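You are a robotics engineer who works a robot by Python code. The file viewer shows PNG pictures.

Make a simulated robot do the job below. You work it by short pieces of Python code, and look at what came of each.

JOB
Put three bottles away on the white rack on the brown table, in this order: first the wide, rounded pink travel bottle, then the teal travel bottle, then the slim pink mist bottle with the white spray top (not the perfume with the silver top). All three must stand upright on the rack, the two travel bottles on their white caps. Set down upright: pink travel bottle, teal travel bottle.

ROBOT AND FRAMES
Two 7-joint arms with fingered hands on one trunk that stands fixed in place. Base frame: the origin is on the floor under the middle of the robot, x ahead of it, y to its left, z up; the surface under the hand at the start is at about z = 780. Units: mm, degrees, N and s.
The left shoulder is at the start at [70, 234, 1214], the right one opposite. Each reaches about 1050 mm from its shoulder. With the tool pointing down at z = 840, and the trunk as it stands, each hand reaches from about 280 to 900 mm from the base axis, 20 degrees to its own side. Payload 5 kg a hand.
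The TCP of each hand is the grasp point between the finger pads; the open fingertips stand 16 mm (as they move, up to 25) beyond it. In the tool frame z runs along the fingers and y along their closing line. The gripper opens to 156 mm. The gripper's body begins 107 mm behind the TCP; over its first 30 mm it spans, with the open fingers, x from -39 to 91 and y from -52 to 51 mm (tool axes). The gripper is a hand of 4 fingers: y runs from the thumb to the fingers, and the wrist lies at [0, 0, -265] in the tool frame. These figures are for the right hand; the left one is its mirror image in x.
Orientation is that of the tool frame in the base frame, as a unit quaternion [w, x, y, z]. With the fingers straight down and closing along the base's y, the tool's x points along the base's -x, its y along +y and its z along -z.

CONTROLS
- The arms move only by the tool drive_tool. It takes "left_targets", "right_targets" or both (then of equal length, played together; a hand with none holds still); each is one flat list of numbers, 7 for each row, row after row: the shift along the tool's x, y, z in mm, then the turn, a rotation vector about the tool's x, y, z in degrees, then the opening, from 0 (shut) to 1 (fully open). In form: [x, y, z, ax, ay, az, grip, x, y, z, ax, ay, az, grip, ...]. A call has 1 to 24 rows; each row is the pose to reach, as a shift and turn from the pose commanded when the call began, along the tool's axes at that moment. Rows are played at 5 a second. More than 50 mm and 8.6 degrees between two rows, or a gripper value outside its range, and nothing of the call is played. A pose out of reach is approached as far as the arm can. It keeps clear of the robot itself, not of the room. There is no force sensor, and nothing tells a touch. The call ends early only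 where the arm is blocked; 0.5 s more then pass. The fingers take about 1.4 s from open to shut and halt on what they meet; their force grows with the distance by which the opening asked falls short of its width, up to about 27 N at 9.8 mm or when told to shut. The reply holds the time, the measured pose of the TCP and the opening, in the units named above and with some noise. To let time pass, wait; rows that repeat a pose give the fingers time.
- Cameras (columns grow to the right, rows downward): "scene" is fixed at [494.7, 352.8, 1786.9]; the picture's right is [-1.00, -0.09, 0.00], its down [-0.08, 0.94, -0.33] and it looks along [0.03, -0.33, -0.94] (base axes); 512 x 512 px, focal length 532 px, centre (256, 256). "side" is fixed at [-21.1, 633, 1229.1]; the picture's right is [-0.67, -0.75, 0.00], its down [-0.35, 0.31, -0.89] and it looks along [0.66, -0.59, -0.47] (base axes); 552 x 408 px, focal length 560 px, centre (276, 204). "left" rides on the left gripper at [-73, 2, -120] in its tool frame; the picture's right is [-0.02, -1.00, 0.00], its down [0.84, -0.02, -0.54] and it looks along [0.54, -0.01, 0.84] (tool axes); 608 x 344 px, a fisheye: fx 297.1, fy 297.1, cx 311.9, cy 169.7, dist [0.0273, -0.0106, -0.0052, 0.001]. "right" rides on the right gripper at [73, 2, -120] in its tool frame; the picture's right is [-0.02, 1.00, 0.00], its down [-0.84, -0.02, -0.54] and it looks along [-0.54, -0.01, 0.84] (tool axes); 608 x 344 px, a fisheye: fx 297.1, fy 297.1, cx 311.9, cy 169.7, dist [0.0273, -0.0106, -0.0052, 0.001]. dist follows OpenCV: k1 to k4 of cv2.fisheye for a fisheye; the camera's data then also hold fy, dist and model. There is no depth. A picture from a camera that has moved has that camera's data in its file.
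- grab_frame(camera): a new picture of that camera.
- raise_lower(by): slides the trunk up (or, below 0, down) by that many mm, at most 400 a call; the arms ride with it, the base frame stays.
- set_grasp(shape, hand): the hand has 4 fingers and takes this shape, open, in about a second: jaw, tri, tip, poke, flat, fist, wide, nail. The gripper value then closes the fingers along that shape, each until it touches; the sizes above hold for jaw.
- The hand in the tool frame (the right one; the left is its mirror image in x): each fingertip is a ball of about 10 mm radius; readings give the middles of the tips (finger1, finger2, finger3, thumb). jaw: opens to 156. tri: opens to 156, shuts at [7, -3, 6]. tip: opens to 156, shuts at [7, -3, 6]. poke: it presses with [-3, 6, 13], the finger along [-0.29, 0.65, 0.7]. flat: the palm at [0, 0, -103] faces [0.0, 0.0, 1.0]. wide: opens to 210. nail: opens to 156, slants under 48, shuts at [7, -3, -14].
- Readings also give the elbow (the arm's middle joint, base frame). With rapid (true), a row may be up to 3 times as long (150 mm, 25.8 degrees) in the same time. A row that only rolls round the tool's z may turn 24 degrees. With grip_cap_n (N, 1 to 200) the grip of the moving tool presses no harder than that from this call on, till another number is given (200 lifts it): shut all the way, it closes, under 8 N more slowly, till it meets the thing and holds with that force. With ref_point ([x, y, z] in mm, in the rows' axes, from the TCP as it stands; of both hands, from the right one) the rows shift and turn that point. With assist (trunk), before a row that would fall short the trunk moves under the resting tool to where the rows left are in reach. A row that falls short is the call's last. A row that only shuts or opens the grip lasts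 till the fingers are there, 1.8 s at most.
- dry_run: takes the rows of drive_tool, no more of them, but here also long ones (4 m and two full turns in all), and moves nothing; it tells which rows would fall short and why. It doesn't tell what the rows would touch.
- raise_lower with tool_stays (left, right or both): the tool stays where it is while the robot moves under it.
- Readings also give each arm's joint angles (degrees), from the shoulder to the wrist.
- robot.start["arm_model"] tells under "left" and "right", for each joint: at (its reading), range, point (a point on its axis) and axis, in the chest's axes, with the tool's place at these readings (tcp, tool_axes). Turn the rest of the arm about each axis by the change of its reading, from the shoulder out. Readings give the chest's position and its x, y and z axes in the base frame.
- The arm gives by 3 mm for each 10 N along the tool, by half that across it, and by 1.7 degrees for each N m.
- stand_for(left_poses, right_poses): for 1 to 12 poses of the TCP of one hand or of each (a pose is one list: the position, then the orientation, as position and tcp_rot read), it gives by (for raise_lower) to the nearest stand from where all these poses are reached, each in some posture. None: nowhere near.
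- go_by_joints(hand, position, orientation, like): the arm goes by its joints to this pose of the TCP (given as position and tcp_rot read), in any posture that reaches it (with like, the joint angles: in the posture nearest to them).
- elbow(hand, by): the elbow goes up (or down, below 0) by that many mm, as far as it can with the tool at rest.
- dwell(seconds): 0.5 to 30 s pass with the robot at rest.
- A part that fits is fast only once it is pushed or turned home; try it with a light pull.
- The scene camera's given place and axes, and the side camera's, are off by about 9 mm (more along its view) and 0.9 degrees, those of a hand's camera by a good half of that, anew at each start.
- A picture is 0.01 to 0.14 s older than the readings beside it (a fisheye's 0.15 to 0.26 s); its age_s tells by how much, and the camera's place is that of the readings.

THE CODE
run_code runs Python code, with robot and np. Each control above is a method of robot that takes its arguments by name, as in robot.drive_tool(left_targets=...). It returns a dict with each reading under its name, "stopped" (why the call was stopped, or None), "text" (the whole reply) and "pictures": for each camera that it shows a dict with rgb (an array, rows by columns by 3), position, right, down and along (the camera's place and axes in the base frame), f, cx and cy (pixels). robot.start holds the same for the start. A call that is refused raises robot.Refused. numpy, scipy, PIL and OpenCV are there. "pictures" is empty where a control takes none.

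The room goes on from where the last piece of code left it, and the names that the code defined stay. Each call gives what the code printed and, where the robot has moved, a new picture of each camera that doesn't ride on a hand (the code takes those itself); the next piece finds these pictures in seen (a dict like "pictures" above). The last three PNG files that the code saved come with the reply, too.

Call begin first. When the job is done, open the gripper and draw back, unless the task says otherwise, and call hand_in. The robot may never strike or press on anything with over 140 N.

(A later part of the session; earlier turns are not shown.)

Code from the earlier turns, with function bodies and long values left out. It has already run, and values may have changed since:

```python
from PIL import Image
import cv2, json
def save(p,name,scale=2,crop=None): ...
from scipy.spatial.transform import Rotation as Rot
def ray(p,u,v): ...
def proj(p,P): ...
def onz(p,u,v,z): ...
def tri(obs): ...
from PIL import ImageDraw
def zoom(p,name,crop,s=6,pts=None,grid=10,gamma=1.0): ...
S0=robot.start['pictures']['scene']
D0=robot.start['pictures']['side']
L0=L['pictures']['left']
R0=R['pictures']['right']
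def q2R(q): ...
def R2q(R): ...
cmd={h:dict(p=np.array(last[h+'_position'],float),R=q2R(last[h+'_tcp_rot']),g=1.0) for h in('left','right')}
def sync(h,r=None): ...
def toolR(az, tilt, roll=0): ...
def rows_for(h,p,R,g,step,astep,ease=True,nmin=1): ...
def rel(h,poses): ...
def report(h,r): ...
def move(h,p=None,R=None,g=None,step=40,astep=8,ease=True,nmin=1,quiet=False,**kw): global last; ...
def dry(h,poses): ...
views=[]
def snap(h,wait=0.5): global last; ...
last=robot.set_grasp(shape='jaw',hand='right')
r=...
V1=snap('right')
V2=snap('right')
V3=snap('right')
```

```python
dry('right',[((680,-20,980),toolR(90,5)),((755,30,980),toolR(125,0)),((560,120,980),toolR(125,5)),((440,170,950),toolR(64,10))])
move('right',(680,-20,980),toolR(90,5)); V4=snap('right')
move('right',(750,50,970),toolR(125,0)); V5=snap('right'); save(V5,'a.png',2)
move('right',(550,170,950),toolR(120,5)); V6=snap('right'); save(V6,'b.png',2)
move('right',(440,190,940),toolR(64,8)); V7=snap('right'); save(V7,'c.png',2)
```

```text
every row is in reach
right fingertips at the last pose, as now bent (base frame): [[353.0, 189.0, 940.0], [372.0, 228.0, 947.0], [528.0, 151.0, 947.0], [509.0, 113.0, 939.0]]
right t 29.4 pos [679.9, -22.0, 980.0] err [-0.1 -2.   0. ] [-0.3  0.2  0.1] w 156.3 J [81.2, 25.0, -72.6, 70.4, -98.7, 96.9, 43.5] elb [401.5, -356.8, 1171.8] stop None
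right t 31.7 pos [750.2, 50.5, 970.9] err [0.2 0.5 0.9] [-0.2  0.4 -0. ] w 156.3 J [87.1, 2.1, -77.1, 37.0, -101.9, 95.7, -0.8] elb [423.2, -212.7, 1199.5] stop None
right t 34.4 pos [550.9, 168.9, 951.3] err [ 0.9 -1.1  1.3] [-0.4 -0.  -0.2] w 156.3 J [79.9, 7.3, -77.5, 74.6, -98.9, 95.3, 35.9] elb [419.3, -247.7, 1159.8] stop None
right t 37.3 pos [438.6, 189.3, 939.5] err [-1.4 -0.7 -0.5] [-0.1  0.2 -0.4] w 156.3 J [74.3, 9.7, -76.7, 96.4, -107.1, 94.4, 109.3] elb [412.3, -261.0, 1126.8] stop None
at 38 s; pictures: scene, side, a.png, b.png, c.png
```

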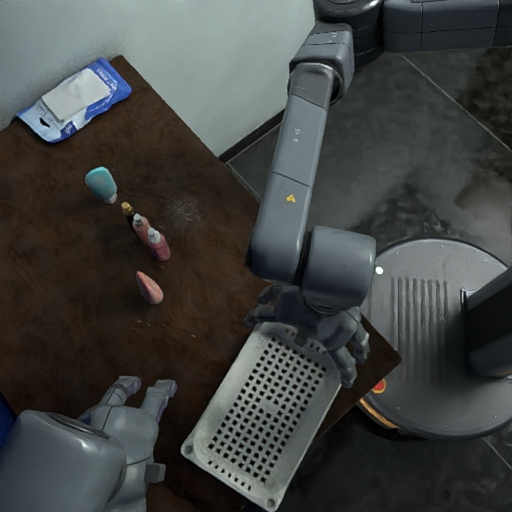

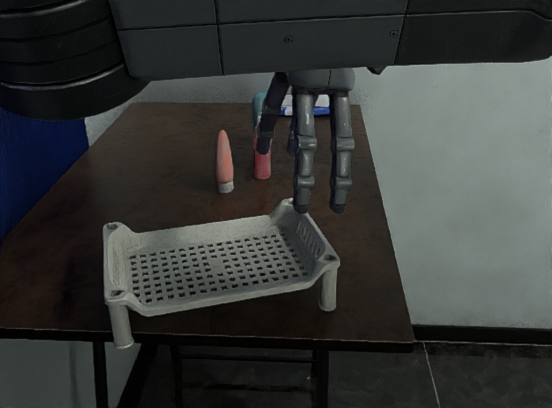

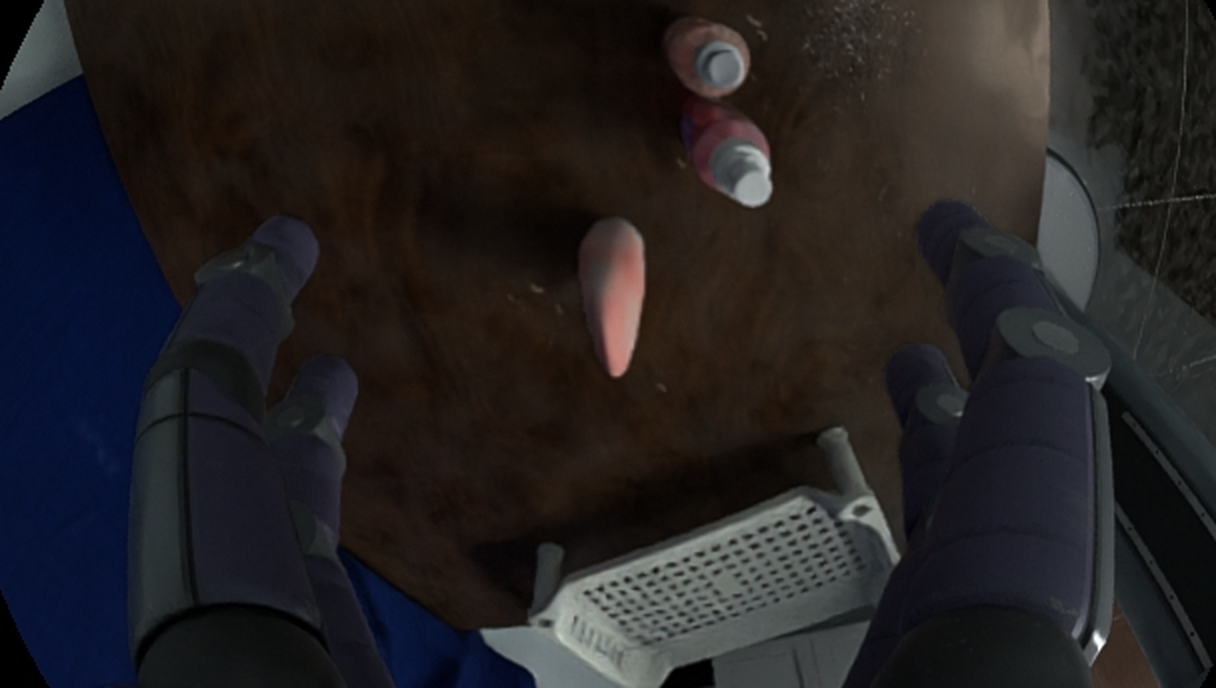

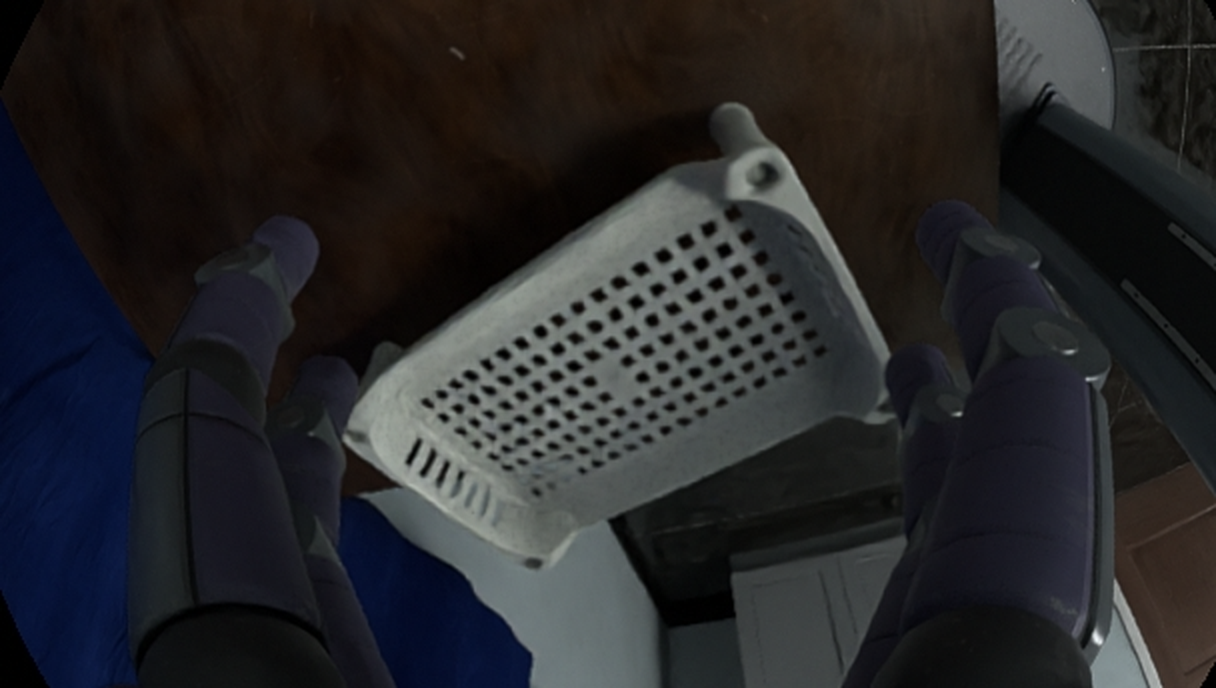

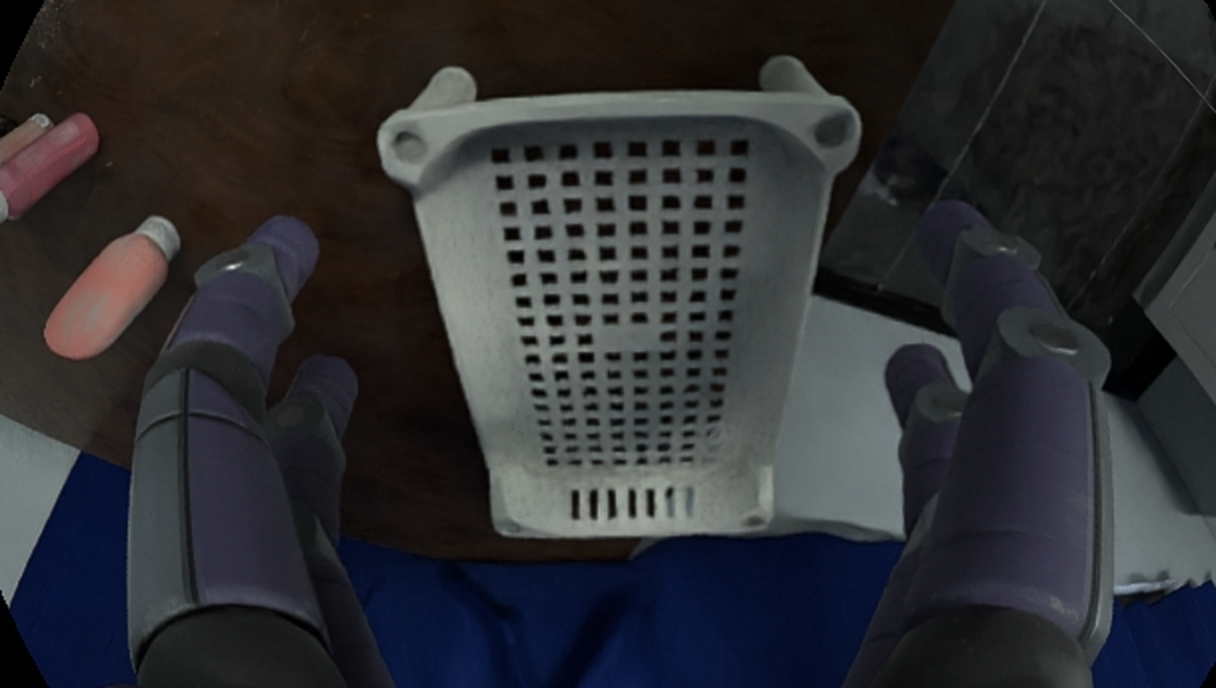

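```python
dry('right',[((500,200,950),toolR(130,-5)),((520,240,950),toolR(190,0))])
move('right',(500,200,950),toolR(130,-5)); V8=snap('right')
move('right',(520,240,950),toolR(190,0)); V9=snap('right'); save(V9,'a.png',2)
move('right',(560,-60,1000),toolR(125,0))
dry('left',[((560,300,960),toolR(0,0)),((540,350,960),toolR(64,0)),((460,350,960),toolR(130,0))])
move('left',(570,300,960),toolR(0,0)); W1=snap('left'); save(W1,'b.png',2)
move('left',(520,350,960),toolR(70,0)); W2=snap('left')
move('left',(440,330,960),toolR(140,-10)); W3=snap('left'); save(W3,'c.png',2)
```

```text
every row is in reach
right fingertips at the last pose, as now bent (base frame): [[556.0, 157.0, 943.0], [513.0, 150.0, 943.0], [483.0, 321.0, 943.0], [526.0, 329.0, 943.0]]
right t 40.7 pos [499.6, 198.6, 949.6] err [-0.4 -1.4 -0.4] [ 0.  -0.1 -0.1] w 156.3 J [83.6, 0.1, -82.4, 77.4, -101.9, 98.9, 36.1] elb [418.7, -201.7, 1180.4] stop None
right t 44.0 pos [520.3, 239.6, 950.0] err [ 0.3 -0.4  0. ] [-0.1  0.1  0.1] w 156.3 J [84.7, -5.1, -83.2, 66.4, -97.7, 94.6, -29.3] elb [415.3, -169.5, 1185.3] stop None
right t 47.5 pos [561.0, -61.2, 1000.0] err [ 1.  -1.2  0. ] [-0. -0. -0.] w 156.3 J [83.1, 38.8, -75.2, 96.9, -94.2, 100.9, 21.9] elb [364.1, -430.9, 1186.2] stop None
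every row is in reach
left fingertips at the last pose, as now bent (base frame): [[379.0, 310.0, 954.0], [407.0, 276.0, 954.0], [542.0, 390.0, 954.0], [514.0, 423.0, 954.0]]
left t 49.4 pos [568.5, 298.8, 959.1] err [-1.5 -1.2 -0.9] [0.  0.  0.1] w 155.9 J [65.7, 66.5, -60.2, 100.5, -98.1, 98.8, -59.0] elb [226.7, 545.1, 1165.1] stop None
left t 53.0 pos [522.5, 349.4, 960.0] err [ 2.5 -0.6  0. ] [-0.  -0.2  0. ] w 155.9 J [60.4, 78.8, -56.7, 107.8, -94.0, 95.5, 7.3] elb [161.1, 576.3, 1183.6] stop None
left t 56.6 pos [441.3, 331.0, 959.1] err [ 1.3  1.  -0.9] [0.3 0.  0.2] w 155.9 J [57.4, 100.7, -58.8, 126.6, -83.9, 76.1, 77.2] elb [48.2, 583.0, 1245.0] stop None
at 57 s; pictures: scene, side, a.png, b.png, c.png
```

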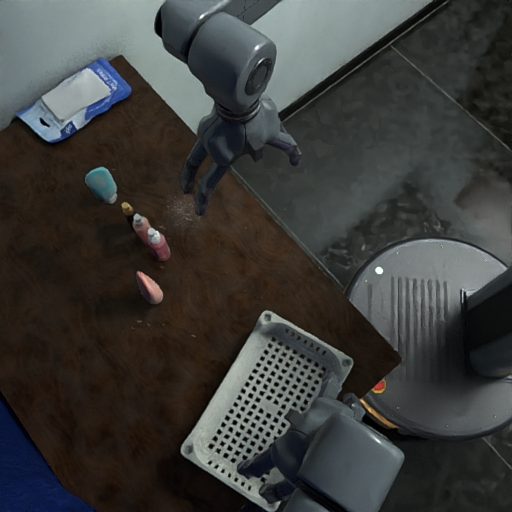

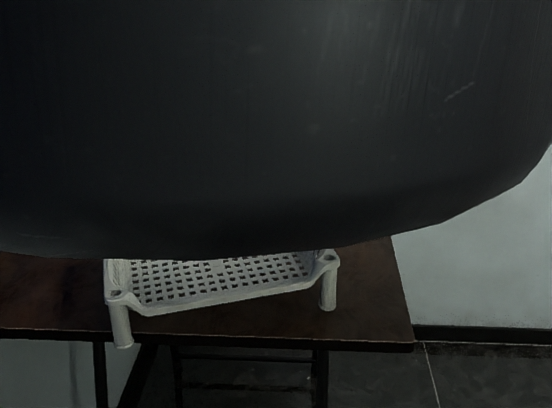

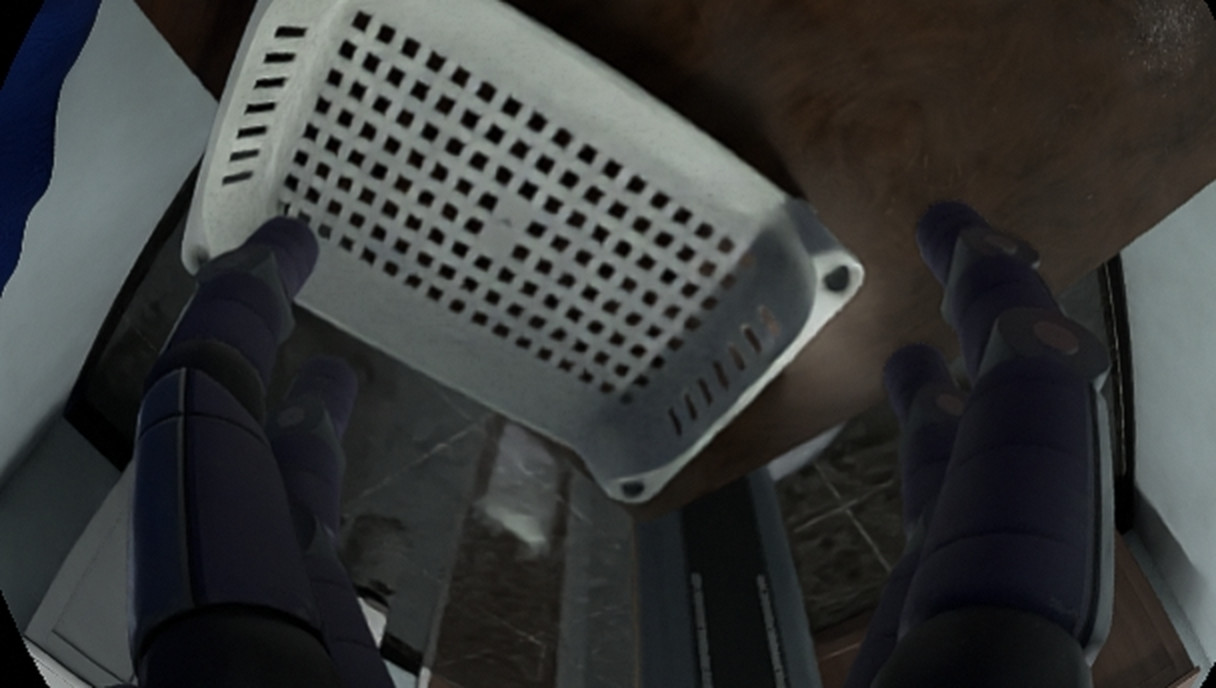

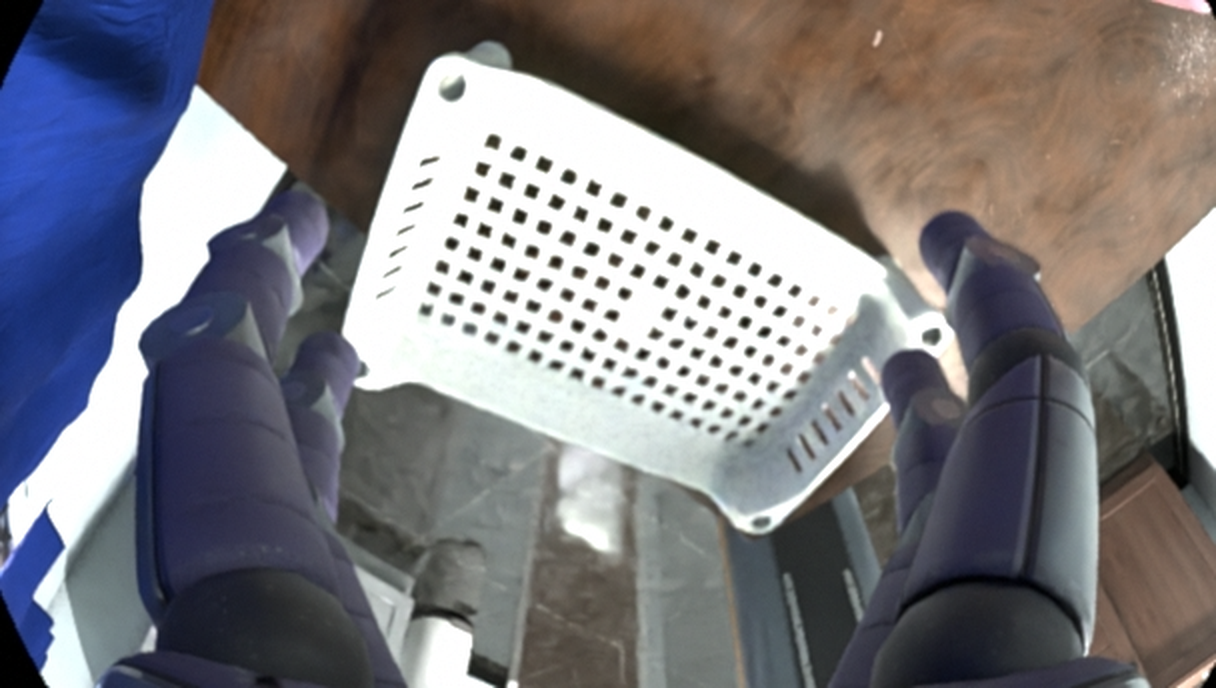

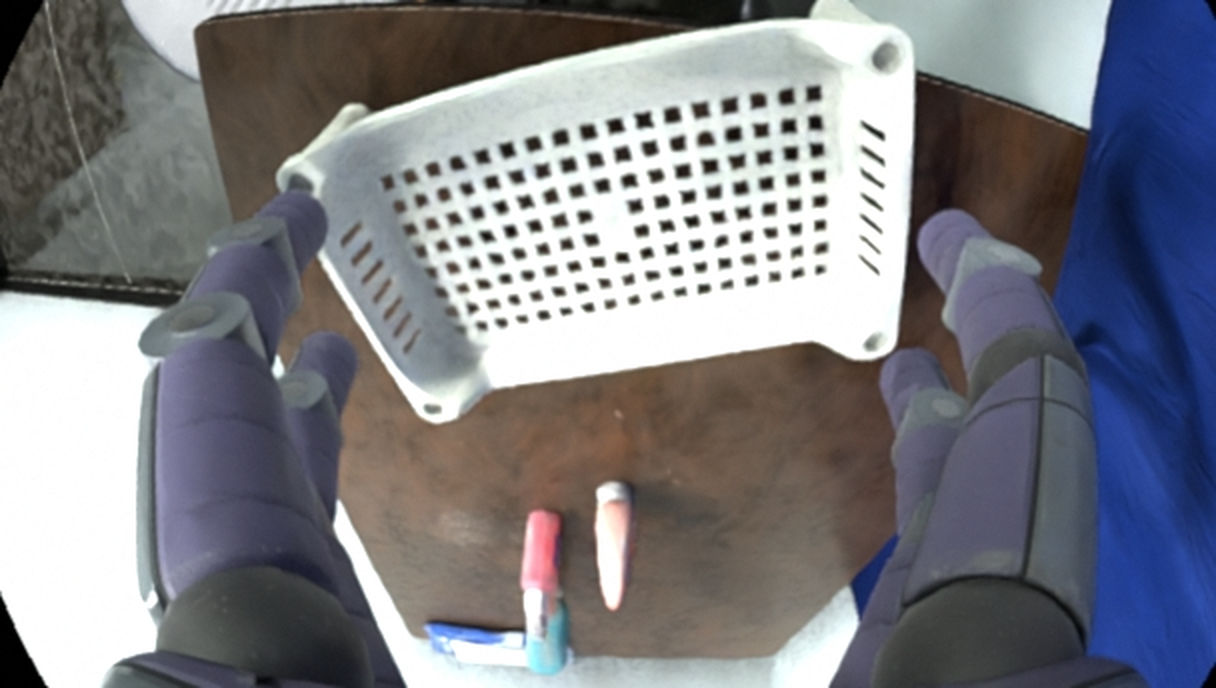

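```python
move('left',(650,400,1080),toolR(110,0))
from scipy.optimize import least_squares
from scipy import ndimage as ndi
for p,n in((S0,'scene'),(D0,'side'),(L0,'left'),(R0,'right')): p['cam']=n
def blobs(p):
    g=p['rgb'].astype(np.float32).mean(2)
    bg=cv2.morphologyEx(g,cv2.MORPH_CLOSE,np.ones((11,11),np.uint8))
    d=(bg-g)/(bg+1); d[bg<60]=0
    lab,n=ndi.label(d>0.35); out=[]
    for i,s in enumerate(ndi.find_objects(lab)):
        m=lab[s]==i+1
        if 3<=m.sum()<=110:
            w=(d[s]-0.2)*m; yy,xx=np.mgrid[s]; out.append(((xx*w).sum()/w.sum(),(yy*w).sum()/w.sum()))
    return np.array(out)
IJ=np.array([(i,j) for i in range(17) for j in range(8) if not(i==8 and j in(3,4))],float)
def norm(p,uv):
    o=[]
    for u,v in uv:
        d=ray(p,u,v)[1]; o.append((d@p['right']/(d@p['along']),d@p['down']/(d@p['along'])))
    return np.array(o)
def denorm(p,xy): return proj(p,p['position']+xy[:,:1]*p['right']+xy[:,1:]*p['down']+p['along'])
def match(p,seed):
    B=blobs(p); H,_=cv2.findHomography(np.array([s[0] for s in seed],float),norm(p,[s[1] for s in seed]))
    for thr in(3,2,1.5):
        uv=denorm(p,cv2.perspectiveTransform(IJ[None],H)[0]); D=np.linalg.norm(uv[:,None]-B[None],axis=2); k=D.argmin(1); ok=D.min(1)<thr
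        H,_=cv2.findHomography(IJ[ok],norm(p,B[k[ok]]))
    print(p['cam'],ok.sum(),D.min(1)[ok].mean().round(2)); return np.where(ok)[0],B[k[ok]]
obs=[]
for p,seed in [(S0,[((0,0),(273,338.5)),((0,7),(323.3,368.5)),((16,0),(210.3,445.7)),((16,7),(262.7,479.3))]),
 (D0,[((0,0),(281,234)),((0,7),(304,273)),((16,0),(132.5,256.5)),((15,7),(148,299.5))]),
 (V7,[((0,0),(250,77.5)),((0,7),(369.5,74)),((16,0),(275,231)),((7,3),(306,156)),((9,4),(320,178)),((16,5),(334,230))]),
 (V6,[((0,0),(366.5,106)),((0,7),(411,175)),((16,0),(213.5,201)),((16,7),(268.5,246))]),
 (V9,[((16,0),(180,10)),((1,0),(362.5,122)),((0,7),(313,198.5)),((16,6),(145,91))]),
 (W1,[((16,0),(246.5,71)),((16,7),(212.5,155)),((3,0),(397.5,145)),((1,7),(366,218))]),
 (W3,[((16,7),(407,46)),((16,0),(410,134.5)),((0,7),(193.5,91)),((0,0),(240.5,163))]),
 (L0,[((16,0),(326,89.5)),((16,7),(294.5,144.5)),((3,0),(417,138.7)),((1,7),(394.5,189.5))])]:
    obs.append((p,)+match(p,seed))
def corr(p,c):
    M=np.c_[p['right'],p['down'],p['along']]; q=dict(p); q['position']=p['position']+M@c[:3]; M2=M@Rot.from_rotvec(c[3:],degrees=True).as_matrix()
    q['right'],q['down'],q['along']=M2.T; return q
names=['scene','side','left','right']
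def gridpts(g,ij=IJ):
    R=Rot.from_euler('ZYX',[g[3],g[4],g[5]],degrees=True)
    return g[:3]+R.apply(np.c_[(ij[:,0]-8)*g[6],(ij[:,1]-3.5)*g[7],np.zeros(len(ij))])
def fit(obs,extra=[],npts=0,P0=None):
    nv=len(obs)
    def res(x):
        g=x[:8];C=x[8:32].reshape(4,6);E=x[32:32+6*nv].reshape(nv,6);G=gridpts(g);r=[]
        for (p,k,uv),e in zip(obs,E):
            q=corr(p,C[names.index(p['cam'])]+e); r.append(((proj(q,G[k])-uv)/1.0).ravel()); r.append(e/np.array([.4]*3+[.1]*3))
        r.append((C/np.array([[6]*3+[.6]*3]*2+[[3]*3+[.4]*3]*2)).ravel())
        return np.concatenate(r)
    x0=np.r_[482,290,815,64,0,0,13,13,np.zeros(24+6*nv)]
    s=least_squares(res,x0,loss='soft_l1'); J=s.jac; sd=np.sqrt(np.diag(np.linalg.inv(J.T@J)))
    print(s.x[:8].round(2),sd[:8].round(2));print(s.x[8:32].reshape(4,6).round(2));print(sd[8:32].reshape(4,6).round(2));print(s.x[32:].reshape(nv,6).round(2),s.cost)
    return s.x
X=fit(obs)
```

```text
left t 59.6 pos [650.5, 400.0, 1079.6] err [ 0.5  0.  -0.4] [-0.3 -0.1  0. ] w 155.9 J [78.9, 59.2, -56.2, 75.7, -102.0, 111.8, 32.7] elb [271.7, 521.7, 1194.1] stop None
scene 134 0.14
side 129 0.2
right 124 0.25
right 123 0.24
right 130 0.17
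left 130 0.16
left 66 0.81
left 123 0.23
[ 4.8667e+02  2.8913e+02  8.1208e+02  6.4210e+01 -9.0000e-02  1.5000e-01
  1.3140e+01  1.4650e+01] [0.45 0.37 3.27 0.22 0.13 0.17 0.06 0.07]
[[-1.69  2.99 21.84 -0.22 -0.29  0.23]
 [ 0.1   4.47 -5.57 -0.12 -0.16  0.29]
 [ 1.68 -1.21 -6.23 -0.1  -0.11 -0.41]
 [ 1.42 -3.06 -3.44  0.21  0.24  0.06]]
[[5.54 5.85 5.8  0.37 0.33 0.27]
 [3.28 4.2  3.98 0.28 0.26 0.23]
 [1.15 2.11 2.9  0.19 0.2  0.22]
 [1.04 2.17 2.79 0.16 0.21 0.19]]
[[-0.01  0.01  0.03 -0.01 -0.01  0.01]
 [ 0.    0.02 -0.02 -0.   -0.    0.01]
 [-0.11 -0.03 -0.03 -0.02 -0.02  0.02]
 [ 0.05 -0.05  0.39  0.04  0.04  0.01]
 [ 0.07  0.04 -0.4  -0.   -0.   -0.03]
 [-0.05 -0.07  0.32  0.03 -0.03 -0.02]
 [ 0.    0.12 -0.35 -0.08 -0.03 -0.01]
 [ 0.08 -0.07 -0.03  0.03  0.05  0.01]] 75.26169901460207
at 60 s; pictures: scene, side
```

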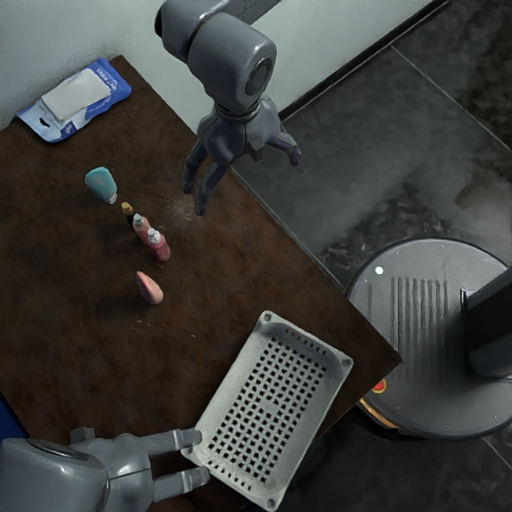

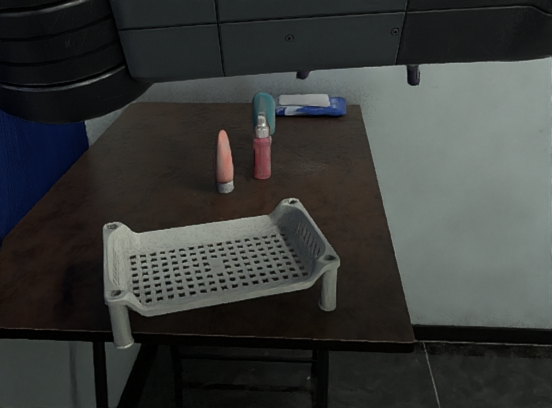

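```python
np.set_printoptions(suppress=True,linewidth=150)
CAL={n:X[8+6*i:14+6*i] for i,n in enumerate(names)}; G=gridpts(X[:8])
def C(p): return corr(p,CAL[p['cam']])
def automatch(p):
    B=blobs(p); uv=proj(C(p),G); D=np.linalg.norm(uv[:,None]-B[None],axis=2); k=D.argmin(1); ok=D.min(1)<3.5
    return match(p,[(IJ[i],B[k[i]]) for i in np.where(ok)[0]])
obs=[o for o in obs if o[0] is not W3]
X=fit(obs);CAL={n:X[8+6*i:14+6*i] for i,n in enumerate(names)}; G=gridpts(X[:8])
for p in (W3,W2,V8,V5): obs.append((p,)+automatch(p))
X=fit(obs);CAL={n:X[8+6*i:14+6*i] for i,n in enumerate(names)}; G=gridpts(X[:8])
def tipcircles(p,c):
    out=[]
    for t in p['tips']:
        P=p['tp']+p['tR'].apply(t); d=P-c['position']; d/=np.linalg.norm(d); a=np.cross(d,[.3,.2,1]);a/=np.linalg.norm(a);b=np.cross(d,a)
        th=np.linspace(0,2*np.pi,24,endpoint=False); out+=list(proj(c,P+10*(np.cos(th)[:,None]*a+np.sin(th)[:,None]*b)))
    return out
zoom(views[0],'a.png',(230,80,400,230),7,pts=tipcircles(views[0],C(views[0])),gamma=.7)
zoom(V7,'b.png',(100,80,520,230),3,pts=tipcircles(V7,C(V7)),gamma=.7,grid=20)
zoom(W3,'c.png',(100,80,520,230),3,pts=tipcircles(W3,C(W3)),grid=20)
```

```text
[486.58 289.07 811.75  64.16   0.03  -0.01  13.13  14.63] [0.57 0.61 3.46 0.23 0.17 0.2  0.07 0.08]
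[[-1.68  3.2  23.18 -0.23 -0.27  0.27]
 [-0.61  6.6  -4.95  0.01 -0.11  0.25]
 [ 0.44 -1.12 -4.75 -0.01  0.09 -0.24]
 [ 1.46 -2.77 -2.77  0.3   0.24  0.12]]
[[5.52 5.94 5.81 0.38 0.33 0.28]
 [3.38 4.66 4.14 0.29 0.27 0.25]
 [1.46 2.18 2.86 0.21 0.21 0.24]
 [1.06 2.19 2.71 0.17 0.22 0.21]]
[[-0.01  0.01  0.03 -0.01 -0.01  0.01]
 [-0.    0.02 -0.02  0.   -0.    0.01]
 [-0.08 -0.07 -0.06 -0.01 -0.02 -0.  ]
 [ 0.09 -0.01  0.42  0.04  0.05  0.02]
 [ 0.01  0.05 -0.35 -0.01 -0.01 -0.01]
 [-0.01  0.   -0.   -0.   -0.01 -0.02]
 [ 0.02 -0.02 -0.04  0.    0.02  0.01]] 32.74527129698039
left 133 0.18
left 128 0.21
right 126 0.22
right 121 0.28
[486.47 288.94 814.24  64.2    0.     0.05  13.11  14.61] [0.4  0.36 2.6  0.16 0.12 0.13 0.04 0.05]
[[-1.65  2.97 21.82 -0.2  -0.28  0.23]
 [-0.17  3.94 -5.16 -0.03 -0.14  0.24]
 [ 0.96 -0.39 -6.98 -0.14  0.06 -0.36]
 [ 1.36 -1.5  -4.07  0.25  0.28  0.09]]
[[5.51 5.81 4.61 0.37 0.33 0.23]
 [3.02 3.67 3.05 0.26 0.24 0.2 ]
 [0.87 1.68 2.27 0.15 0.15 0.16]
 [0.83 1.71 2.3  0.13 0.15 0.14]]
[[-0.01  0.01  0.03 -0.01 -0.01  0.01]
 [-0.    0.01 -0.02 -0.   -0.    0.01]
 [-0.12 -0.13 -0.17 -0.   -0.03  0.  ]
 [ 0.11 -0.05  0.25  0.05  0.04  0.02]
 [ 0.01 -0.   -0.76  0.01 -0.02 -0.02]
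 [-0.05  0.03  0.27  0.   -0.04  0.  ]
 [ 0.04 -0.05  0.03  0.02  0.01  0.02]
 [-0.24  0.19 -0.08 -0.07 -0.05 -0.03]
 [ 0.28 -0.17 -0.28  0.02  0.09 -0.  ]
 [ 0.04  0.24  0.24 -0.08  0.02  0.01]
 [-0.02 -0.05  0.05  0.03 -0.   -0.01]] 53.771871724358164
at 60 s; pictures: a.png, b.png, c.png
```

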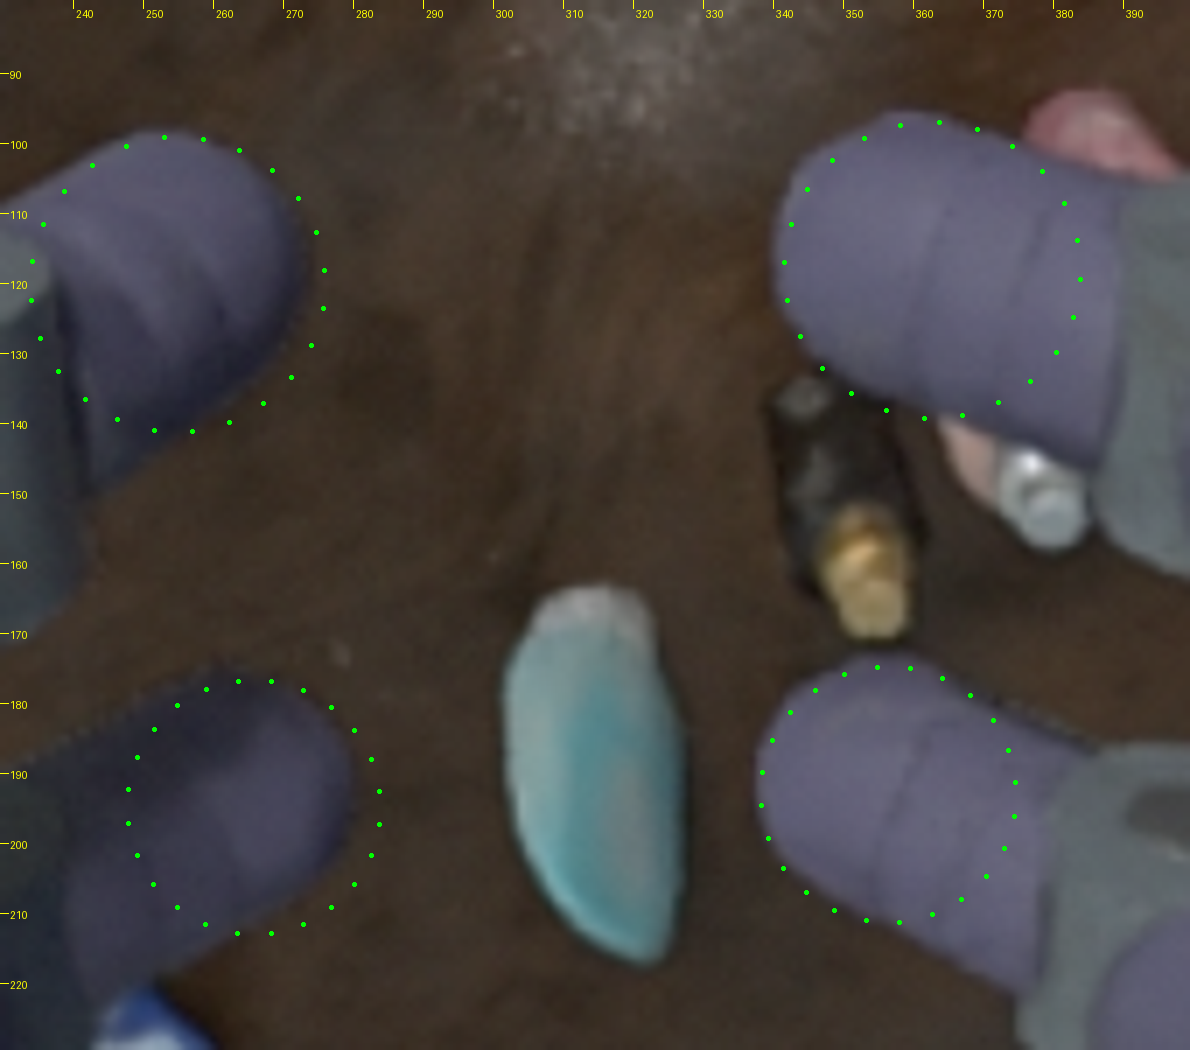

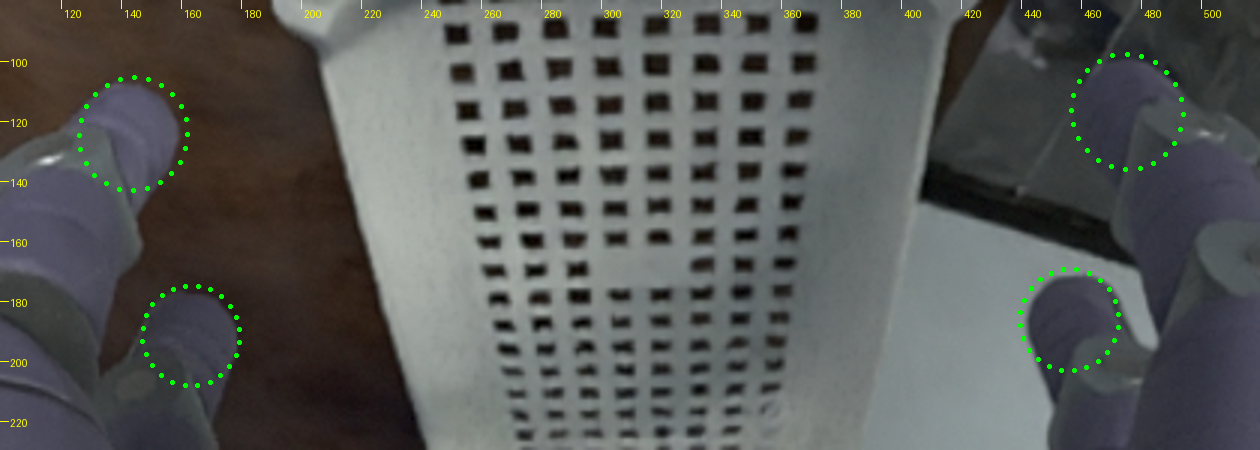

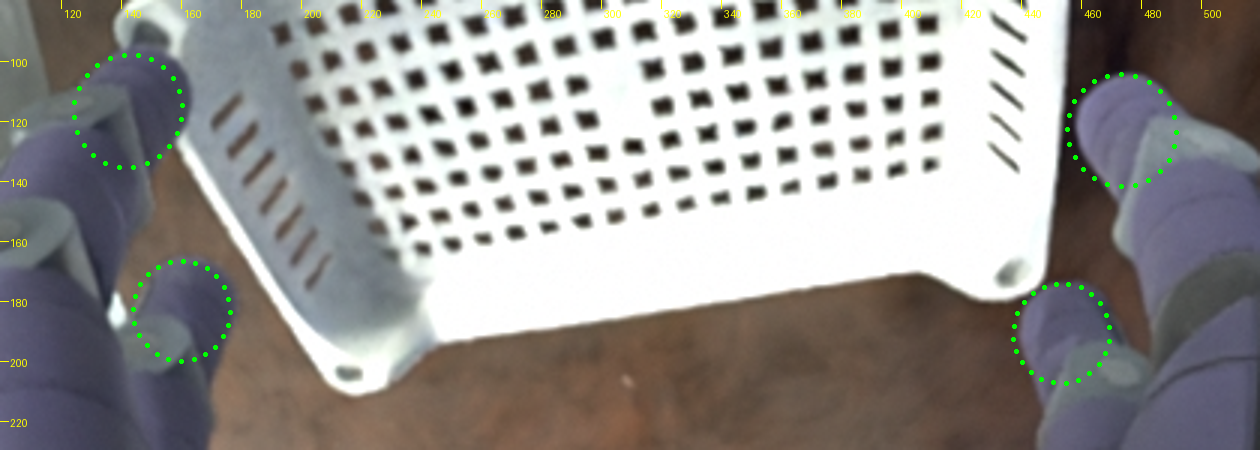

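```python
print('speck',tri([(C(V2),495,85),(C(V5),330.5,193.3),(C(V6),228.5,26),(C(W3),309,206.5),(C(W1),438.5,19),(C(L0),445,57),(C(V3),435.5,159)]))
print('mist top',tri([(C(S0),151.3,231.3),(C(D0),261,115.5),(C(R0),404.3,133.5),(C(V5),376.5,94),(C(V2),373.5,193),(C(V3),319,219.5)]))
print('perf top',tri([(C(S0),137,217.3),(C(R0),379.5,153),(C(V5),361,33),(C(V2),336.5,205.5),(C(V3),276.5,216.5),(C(V1),429.5,215.5)]))
print('gold top',tri([(C(S0),125,205),(C(R0),354,165.5),(C(V2),302.5,204.5),(C(V3),237.5,200),(C(V1),391,203)]))
zoom(V3,'a.png',(210,110,410,250),7,gamma=.7)
zoom(V1,'b.png',(280,120,480,240),7,gamma=.7)
zoom(V4,'c.png',(150,20,470,240),4,gamma=.7)
```

```text
speck (array([636.6, 171.5, 778.8]), [1.4, 0.7, 0.2, 1.2, 0.6, 0.5, 1.2])
mist top (array([716.6,  14. , 896.1]), [1.1, 2.1, 1.7, 0.7, 0.8, 0.5])
perf top (array([748.7, -13.3, 888.5]), [1.0, 1.9, 1.2, 0.8, 1.2, 0.4])
gold top (array([778.9, -43.4, 869.3]), [1.0, 1.4, 0.5, 0.7, 0.2])
at 60 s; pictures: a.png, b.png, c.png
```

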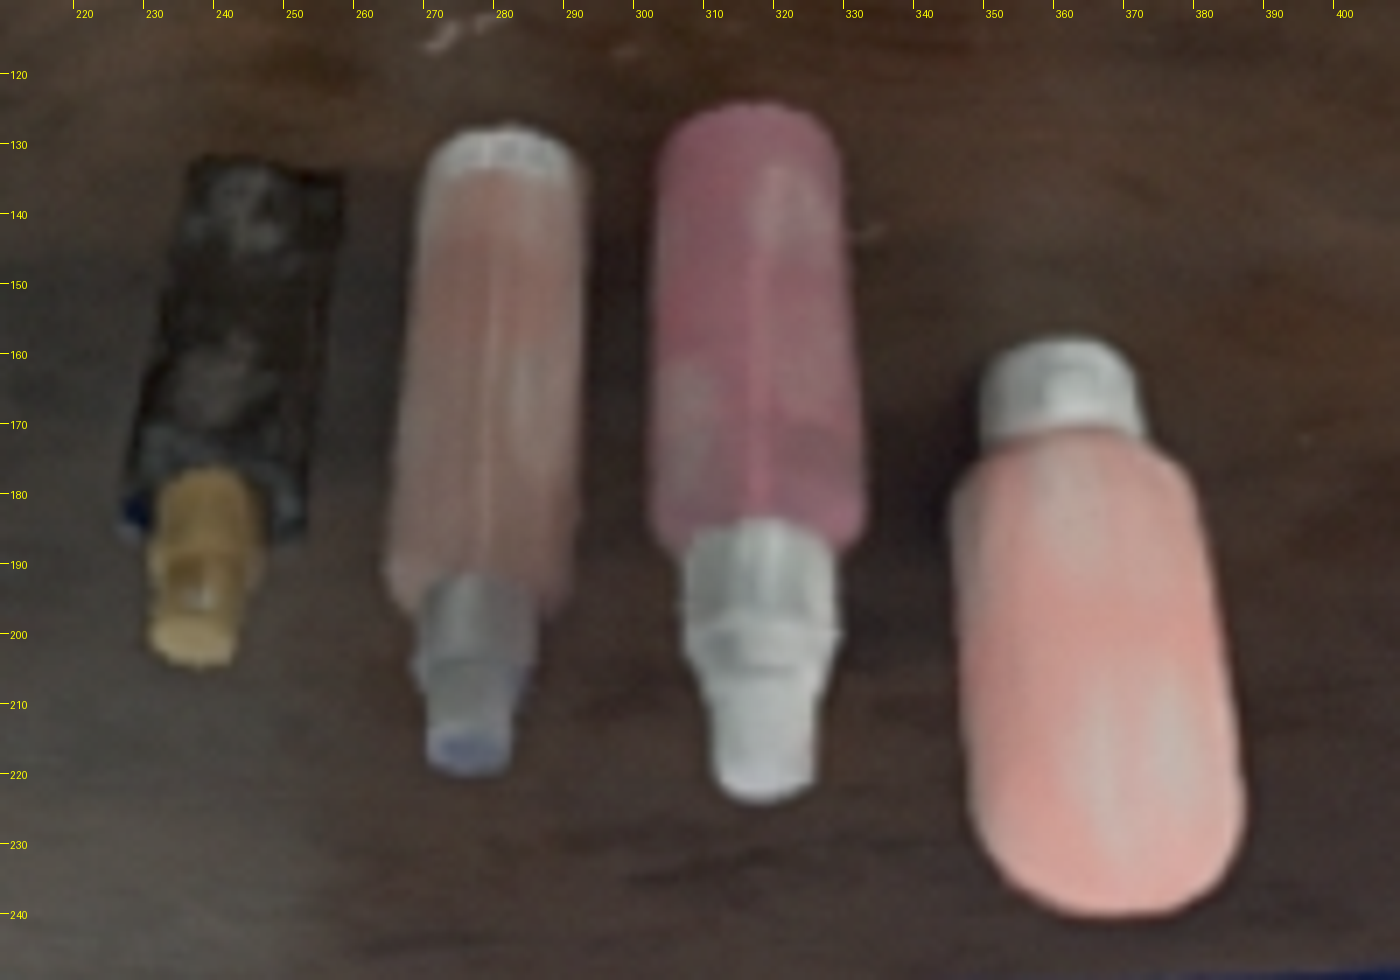

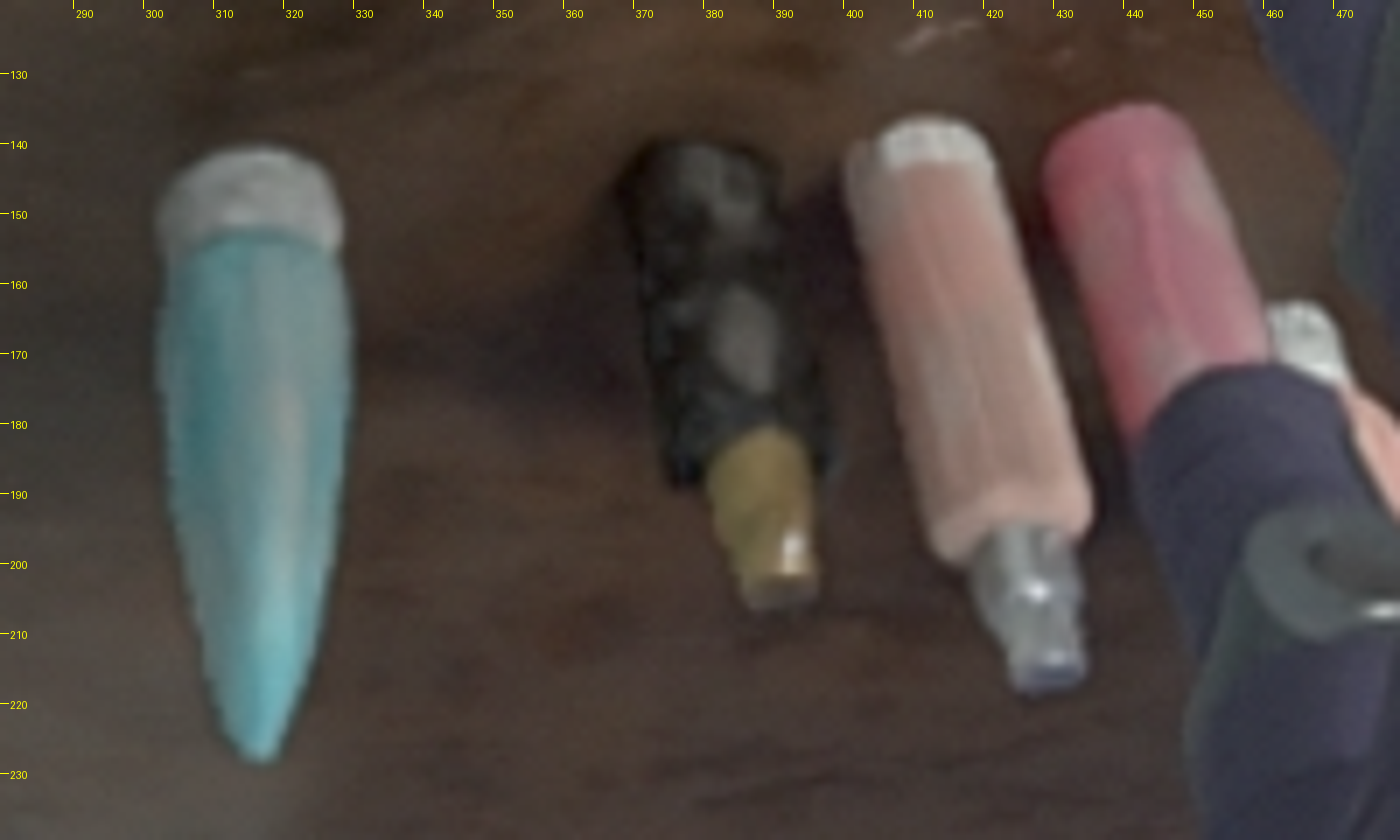

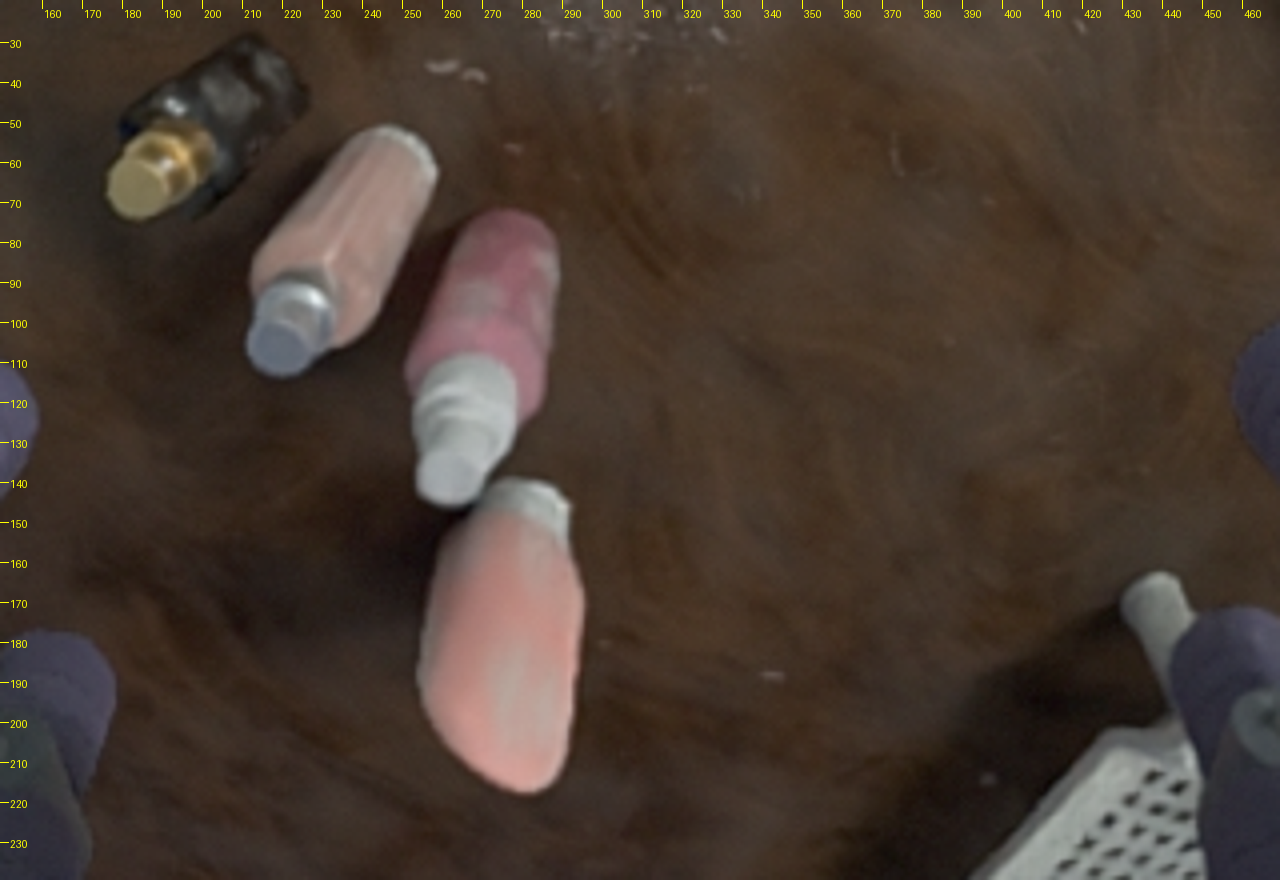

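```python
def fgmask(p):
    a=p['rgb'].astype(np.float32); 
    # table: dark brown. foreground: bright or not brown
    g=a.max(2); 
    return ((g>100)|((a[...,2]>a[...,0]+3))).astype(np.float32)
def hull(c,vs,zs,ext=40):
    xs=np.arange(-ext,ext,.5); XX,YY=np.meshgrid(xs+c[0],xs+c[1]); out=[]
    Ms=[(C(p),fgmask(p)) for p in vs]
    for z in zs:
        P=np.c_[XX.ravel(),YY.ravel(),np.full(XX.size,z)]; m=np.ones(len(P),bool)
        for q,M in Ms:
            uv=proj(q,P); m&=ndi.map_coordinates(M,[uv[:,1],uv[:,0]],order=1,cval=1)>.5
        m=m.reshape(XX.shape); lab,n=ndi.label(m)
        if n:
            l=lab[len(xs)//2,len(xs)//2] or 1+np.argmax(ndi.sum(m,lab,range(1,n+1))); mm=lab==l
            Q=np.c_[XX[mm],YY[mm]]; ce=Q.mean(0); w,v=np.linalg.eigh(np.cov(Q.T)); e=(Q-ce)@v
            print(z,ce.round(1),'ang',round(np.degrees(np.arctan2(v[1,1],v[0,1]))%180,1),'size',np.ptp(e,axis=0).round(1))
        out.append(m[::-1])
    return np.hstack(out)
zs=[785,800,815,830,845,860,875,882,888]
h1=hull((720,98),[V2,V3,V4,V5,V7,views[0],D0,S0],zs)
h2=hull((843,-100),[V1,V2,V3,R0,D0,S0],zs)
h3=hull((717,14),[V1,V2,V3,V4,V5,R0,D0,V7],zs)
h4=hull((749,-13),[V1,V2,V3,V4,V5,R0,V7],zs)
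Image.fromarray((np.vstack([h1,h2,h3,h4])*255).astype(np.uint8)).save('a.png')
```

```text
785 [711.3  98. ] ang 104.8 size [13.5 20.4]
800 [713.1  97.8] ang 90.5 size [16.9 20.5]
815 [711.8 100.2] ang 119.6 size [18.9 39.1]
830 [713.1 100.4] ang 123.7 size [19.  41.5]
845 [713.7 101.3] ang 124.9 size [18.6 40.5]
860 [713.6 102.4] ang 125.0 size [16.7 37.5]
875 [712.5 106.2] ang 123.2 size [14.8 26.3]
882 [714.1 104.5] ang 122.8 size [13.3 24.1]
888 [715.3 103.1] ang 130.0 size [11.4 18.8]
785 [850.7 -97.4] ang 93.0 size [24.2 21. ]
800 [845.6 -98.8] ang 156.0 size [27.6 40.6]
815 [ 841.2 -101.6] ang 7.9 size [38.  45.8]
830 [844.1 -99.3] ang 29.9 size [35.9 51.3]
845 [843.  -99.5] ang 36.2 size [33.4 50.5]
860 [843.  -99.8] ang 38.9 size [26.8 50. ]
875 [841.4 -98.7] ang 38.5 size [18.  48.2]
882 [840.8 -96.4] ang 34.1 size [ 8.4 43.6]
888 [ 839.  -105.9] ang 24.0 size [ 4.5 25.6]
785 [738.1 -16.7] ang 62.1 size [ 8.3 12.7]
800 [737.1 -17.1] ang 86.4 size [8. 9.]
815 [706.4  17.5] ang 65.5 size [ 5.5 12.2]
830 [707.5  13.2] ang 88.3 size [11.5 20. ]
845 [714.  13.] ang 48.9 size [ 3.8 18.4]
860 [712.4  14.7] ang 26.7 size [15.4 21.7]
875 [715.3  13.7] ang 130.8 size [17.  19.2]
882 [715.9  13.3] ang 16.3 size [17.  18.2]
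888 [716.1  13. ] ang 25.2 size [12.6 15.3]
785 [738.1 -16.7] ang 62.1 size [ 8.3 12.7]
800 [736.9 -17.2] ang 63.2 size [8.3 8.7]
815 [710.6   7.4] ang 50.6 size [4.4 5. ]
830 [710.3  15.7] ang 87.0 size [ 4.2 12. ]
845 [714.4  13.4] ang 50.4 size [ 3.7 17.4]
860 [715.5  16.5] ang 56.4 size [16.  21.1]
875 [717.1  14.6] ang 53.8 size [18.6 21.6]
882 [717.2  13.9] ang 47.1 size [14.7 21. ]
888 [749.4 -13.3] ang 89.1 size [ 9. 11.]
at 60 s; pictures: a.png
```

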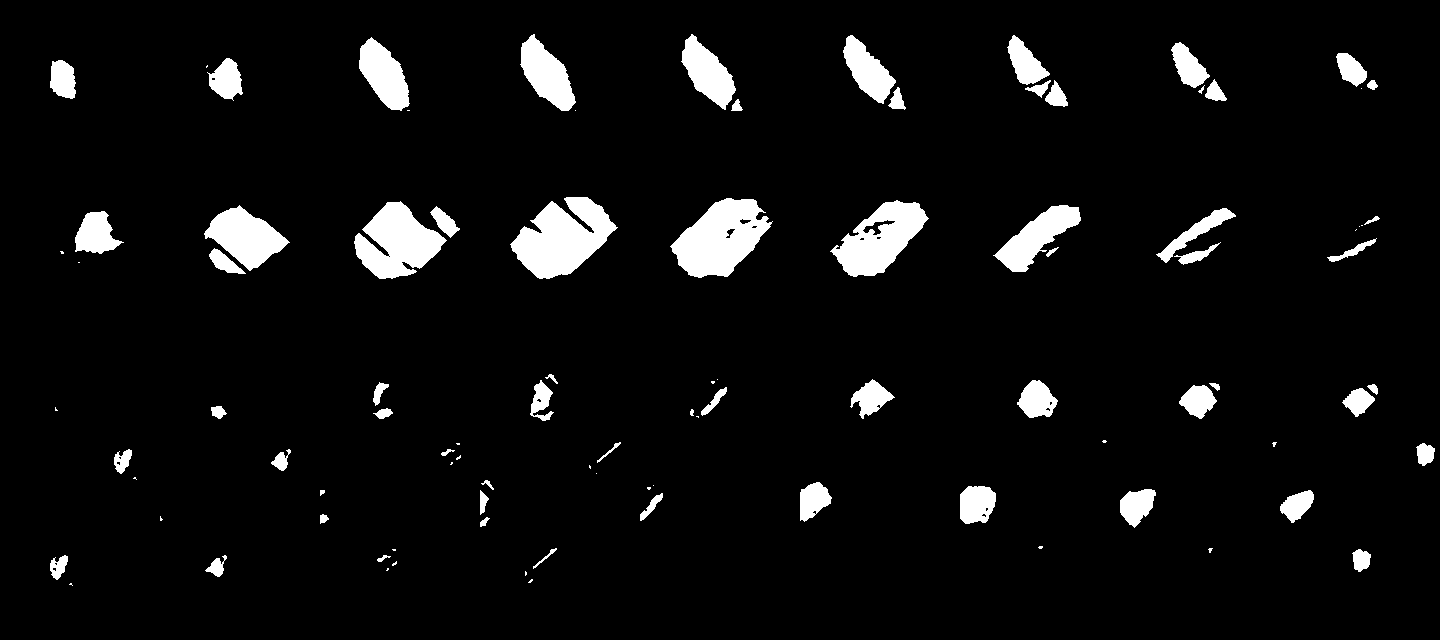

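```python
def rect(p,c,az=None,z0=765,z1=905,hw=40,s=5,gamma=.7,zstep=10):
    q=C(p)
    if az is None:
        d=np.array(c[:2])-q['position'][:2]; az=np.degrees(np.arctan2(d[1],d[0]))-90
    e=np.array([np.cos(np.radians(az)),np.sin(np.radians(az))])
    A,Z=np.meshgrid(np.arange(-hw,hw,1/s),np.arange(z1,z0,-1/s)); P=np.c_[c[0]+A.ravel()*e[0],c[1]+A.ravel()*e[1],Z.ravel()]
    uv=proj(q,P).reshape(A.shape+(2,)).astype(np.float32)
    im=cv2.remap(p['rgb'],uv[...,0],uv[...,1],cv2.INTER_CUBIC); im=Image.fromarray((255*(im/255.)**gamma).astype(np.uint8)); d=ImageDraw.Draw(im)
    for z in range(int(np.ceil(z0/10))*10,int(z1),zstep):
        for a in range(-(hw//10)*10,hw+1,10):
            x,y=(a+hw)*s,(z1-z)*s; d.ellipse([x-1,y-1,x+1,y+1],fill='red' if a==0 else 'yellow')
        d.text((2,(z1-z)*s-10),str(z),fill='yellow')
    d.text((40,2),'az %.0f'%(az%360),fill='yellow')
    return np.array(im)
def rects(name,lst,**k): Image.fromarray(np.hstack([rect(*l,**k) for l in lst])).save(name)
pk=(715,101); tl=(843,-100); ms=(716.6,14)
rects('a.png',[(V3,pk,305),(V7,pk,305),(V5,pk,35),(W3,pk,215),(D0,pk,215)],s=4)
rects('b.png',[(V1,tl,312),(V2,tl),(D0,tl,222),(S0,tl,222),(W3,tl,222)],s=4)
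rects('c.png',[(V3,ms),(V2,ms),(V4,ms),(W3,ms),(D0,ms)],s=4)
```

```text
at 60 s; pictures: a.png, b.png, c.png
```

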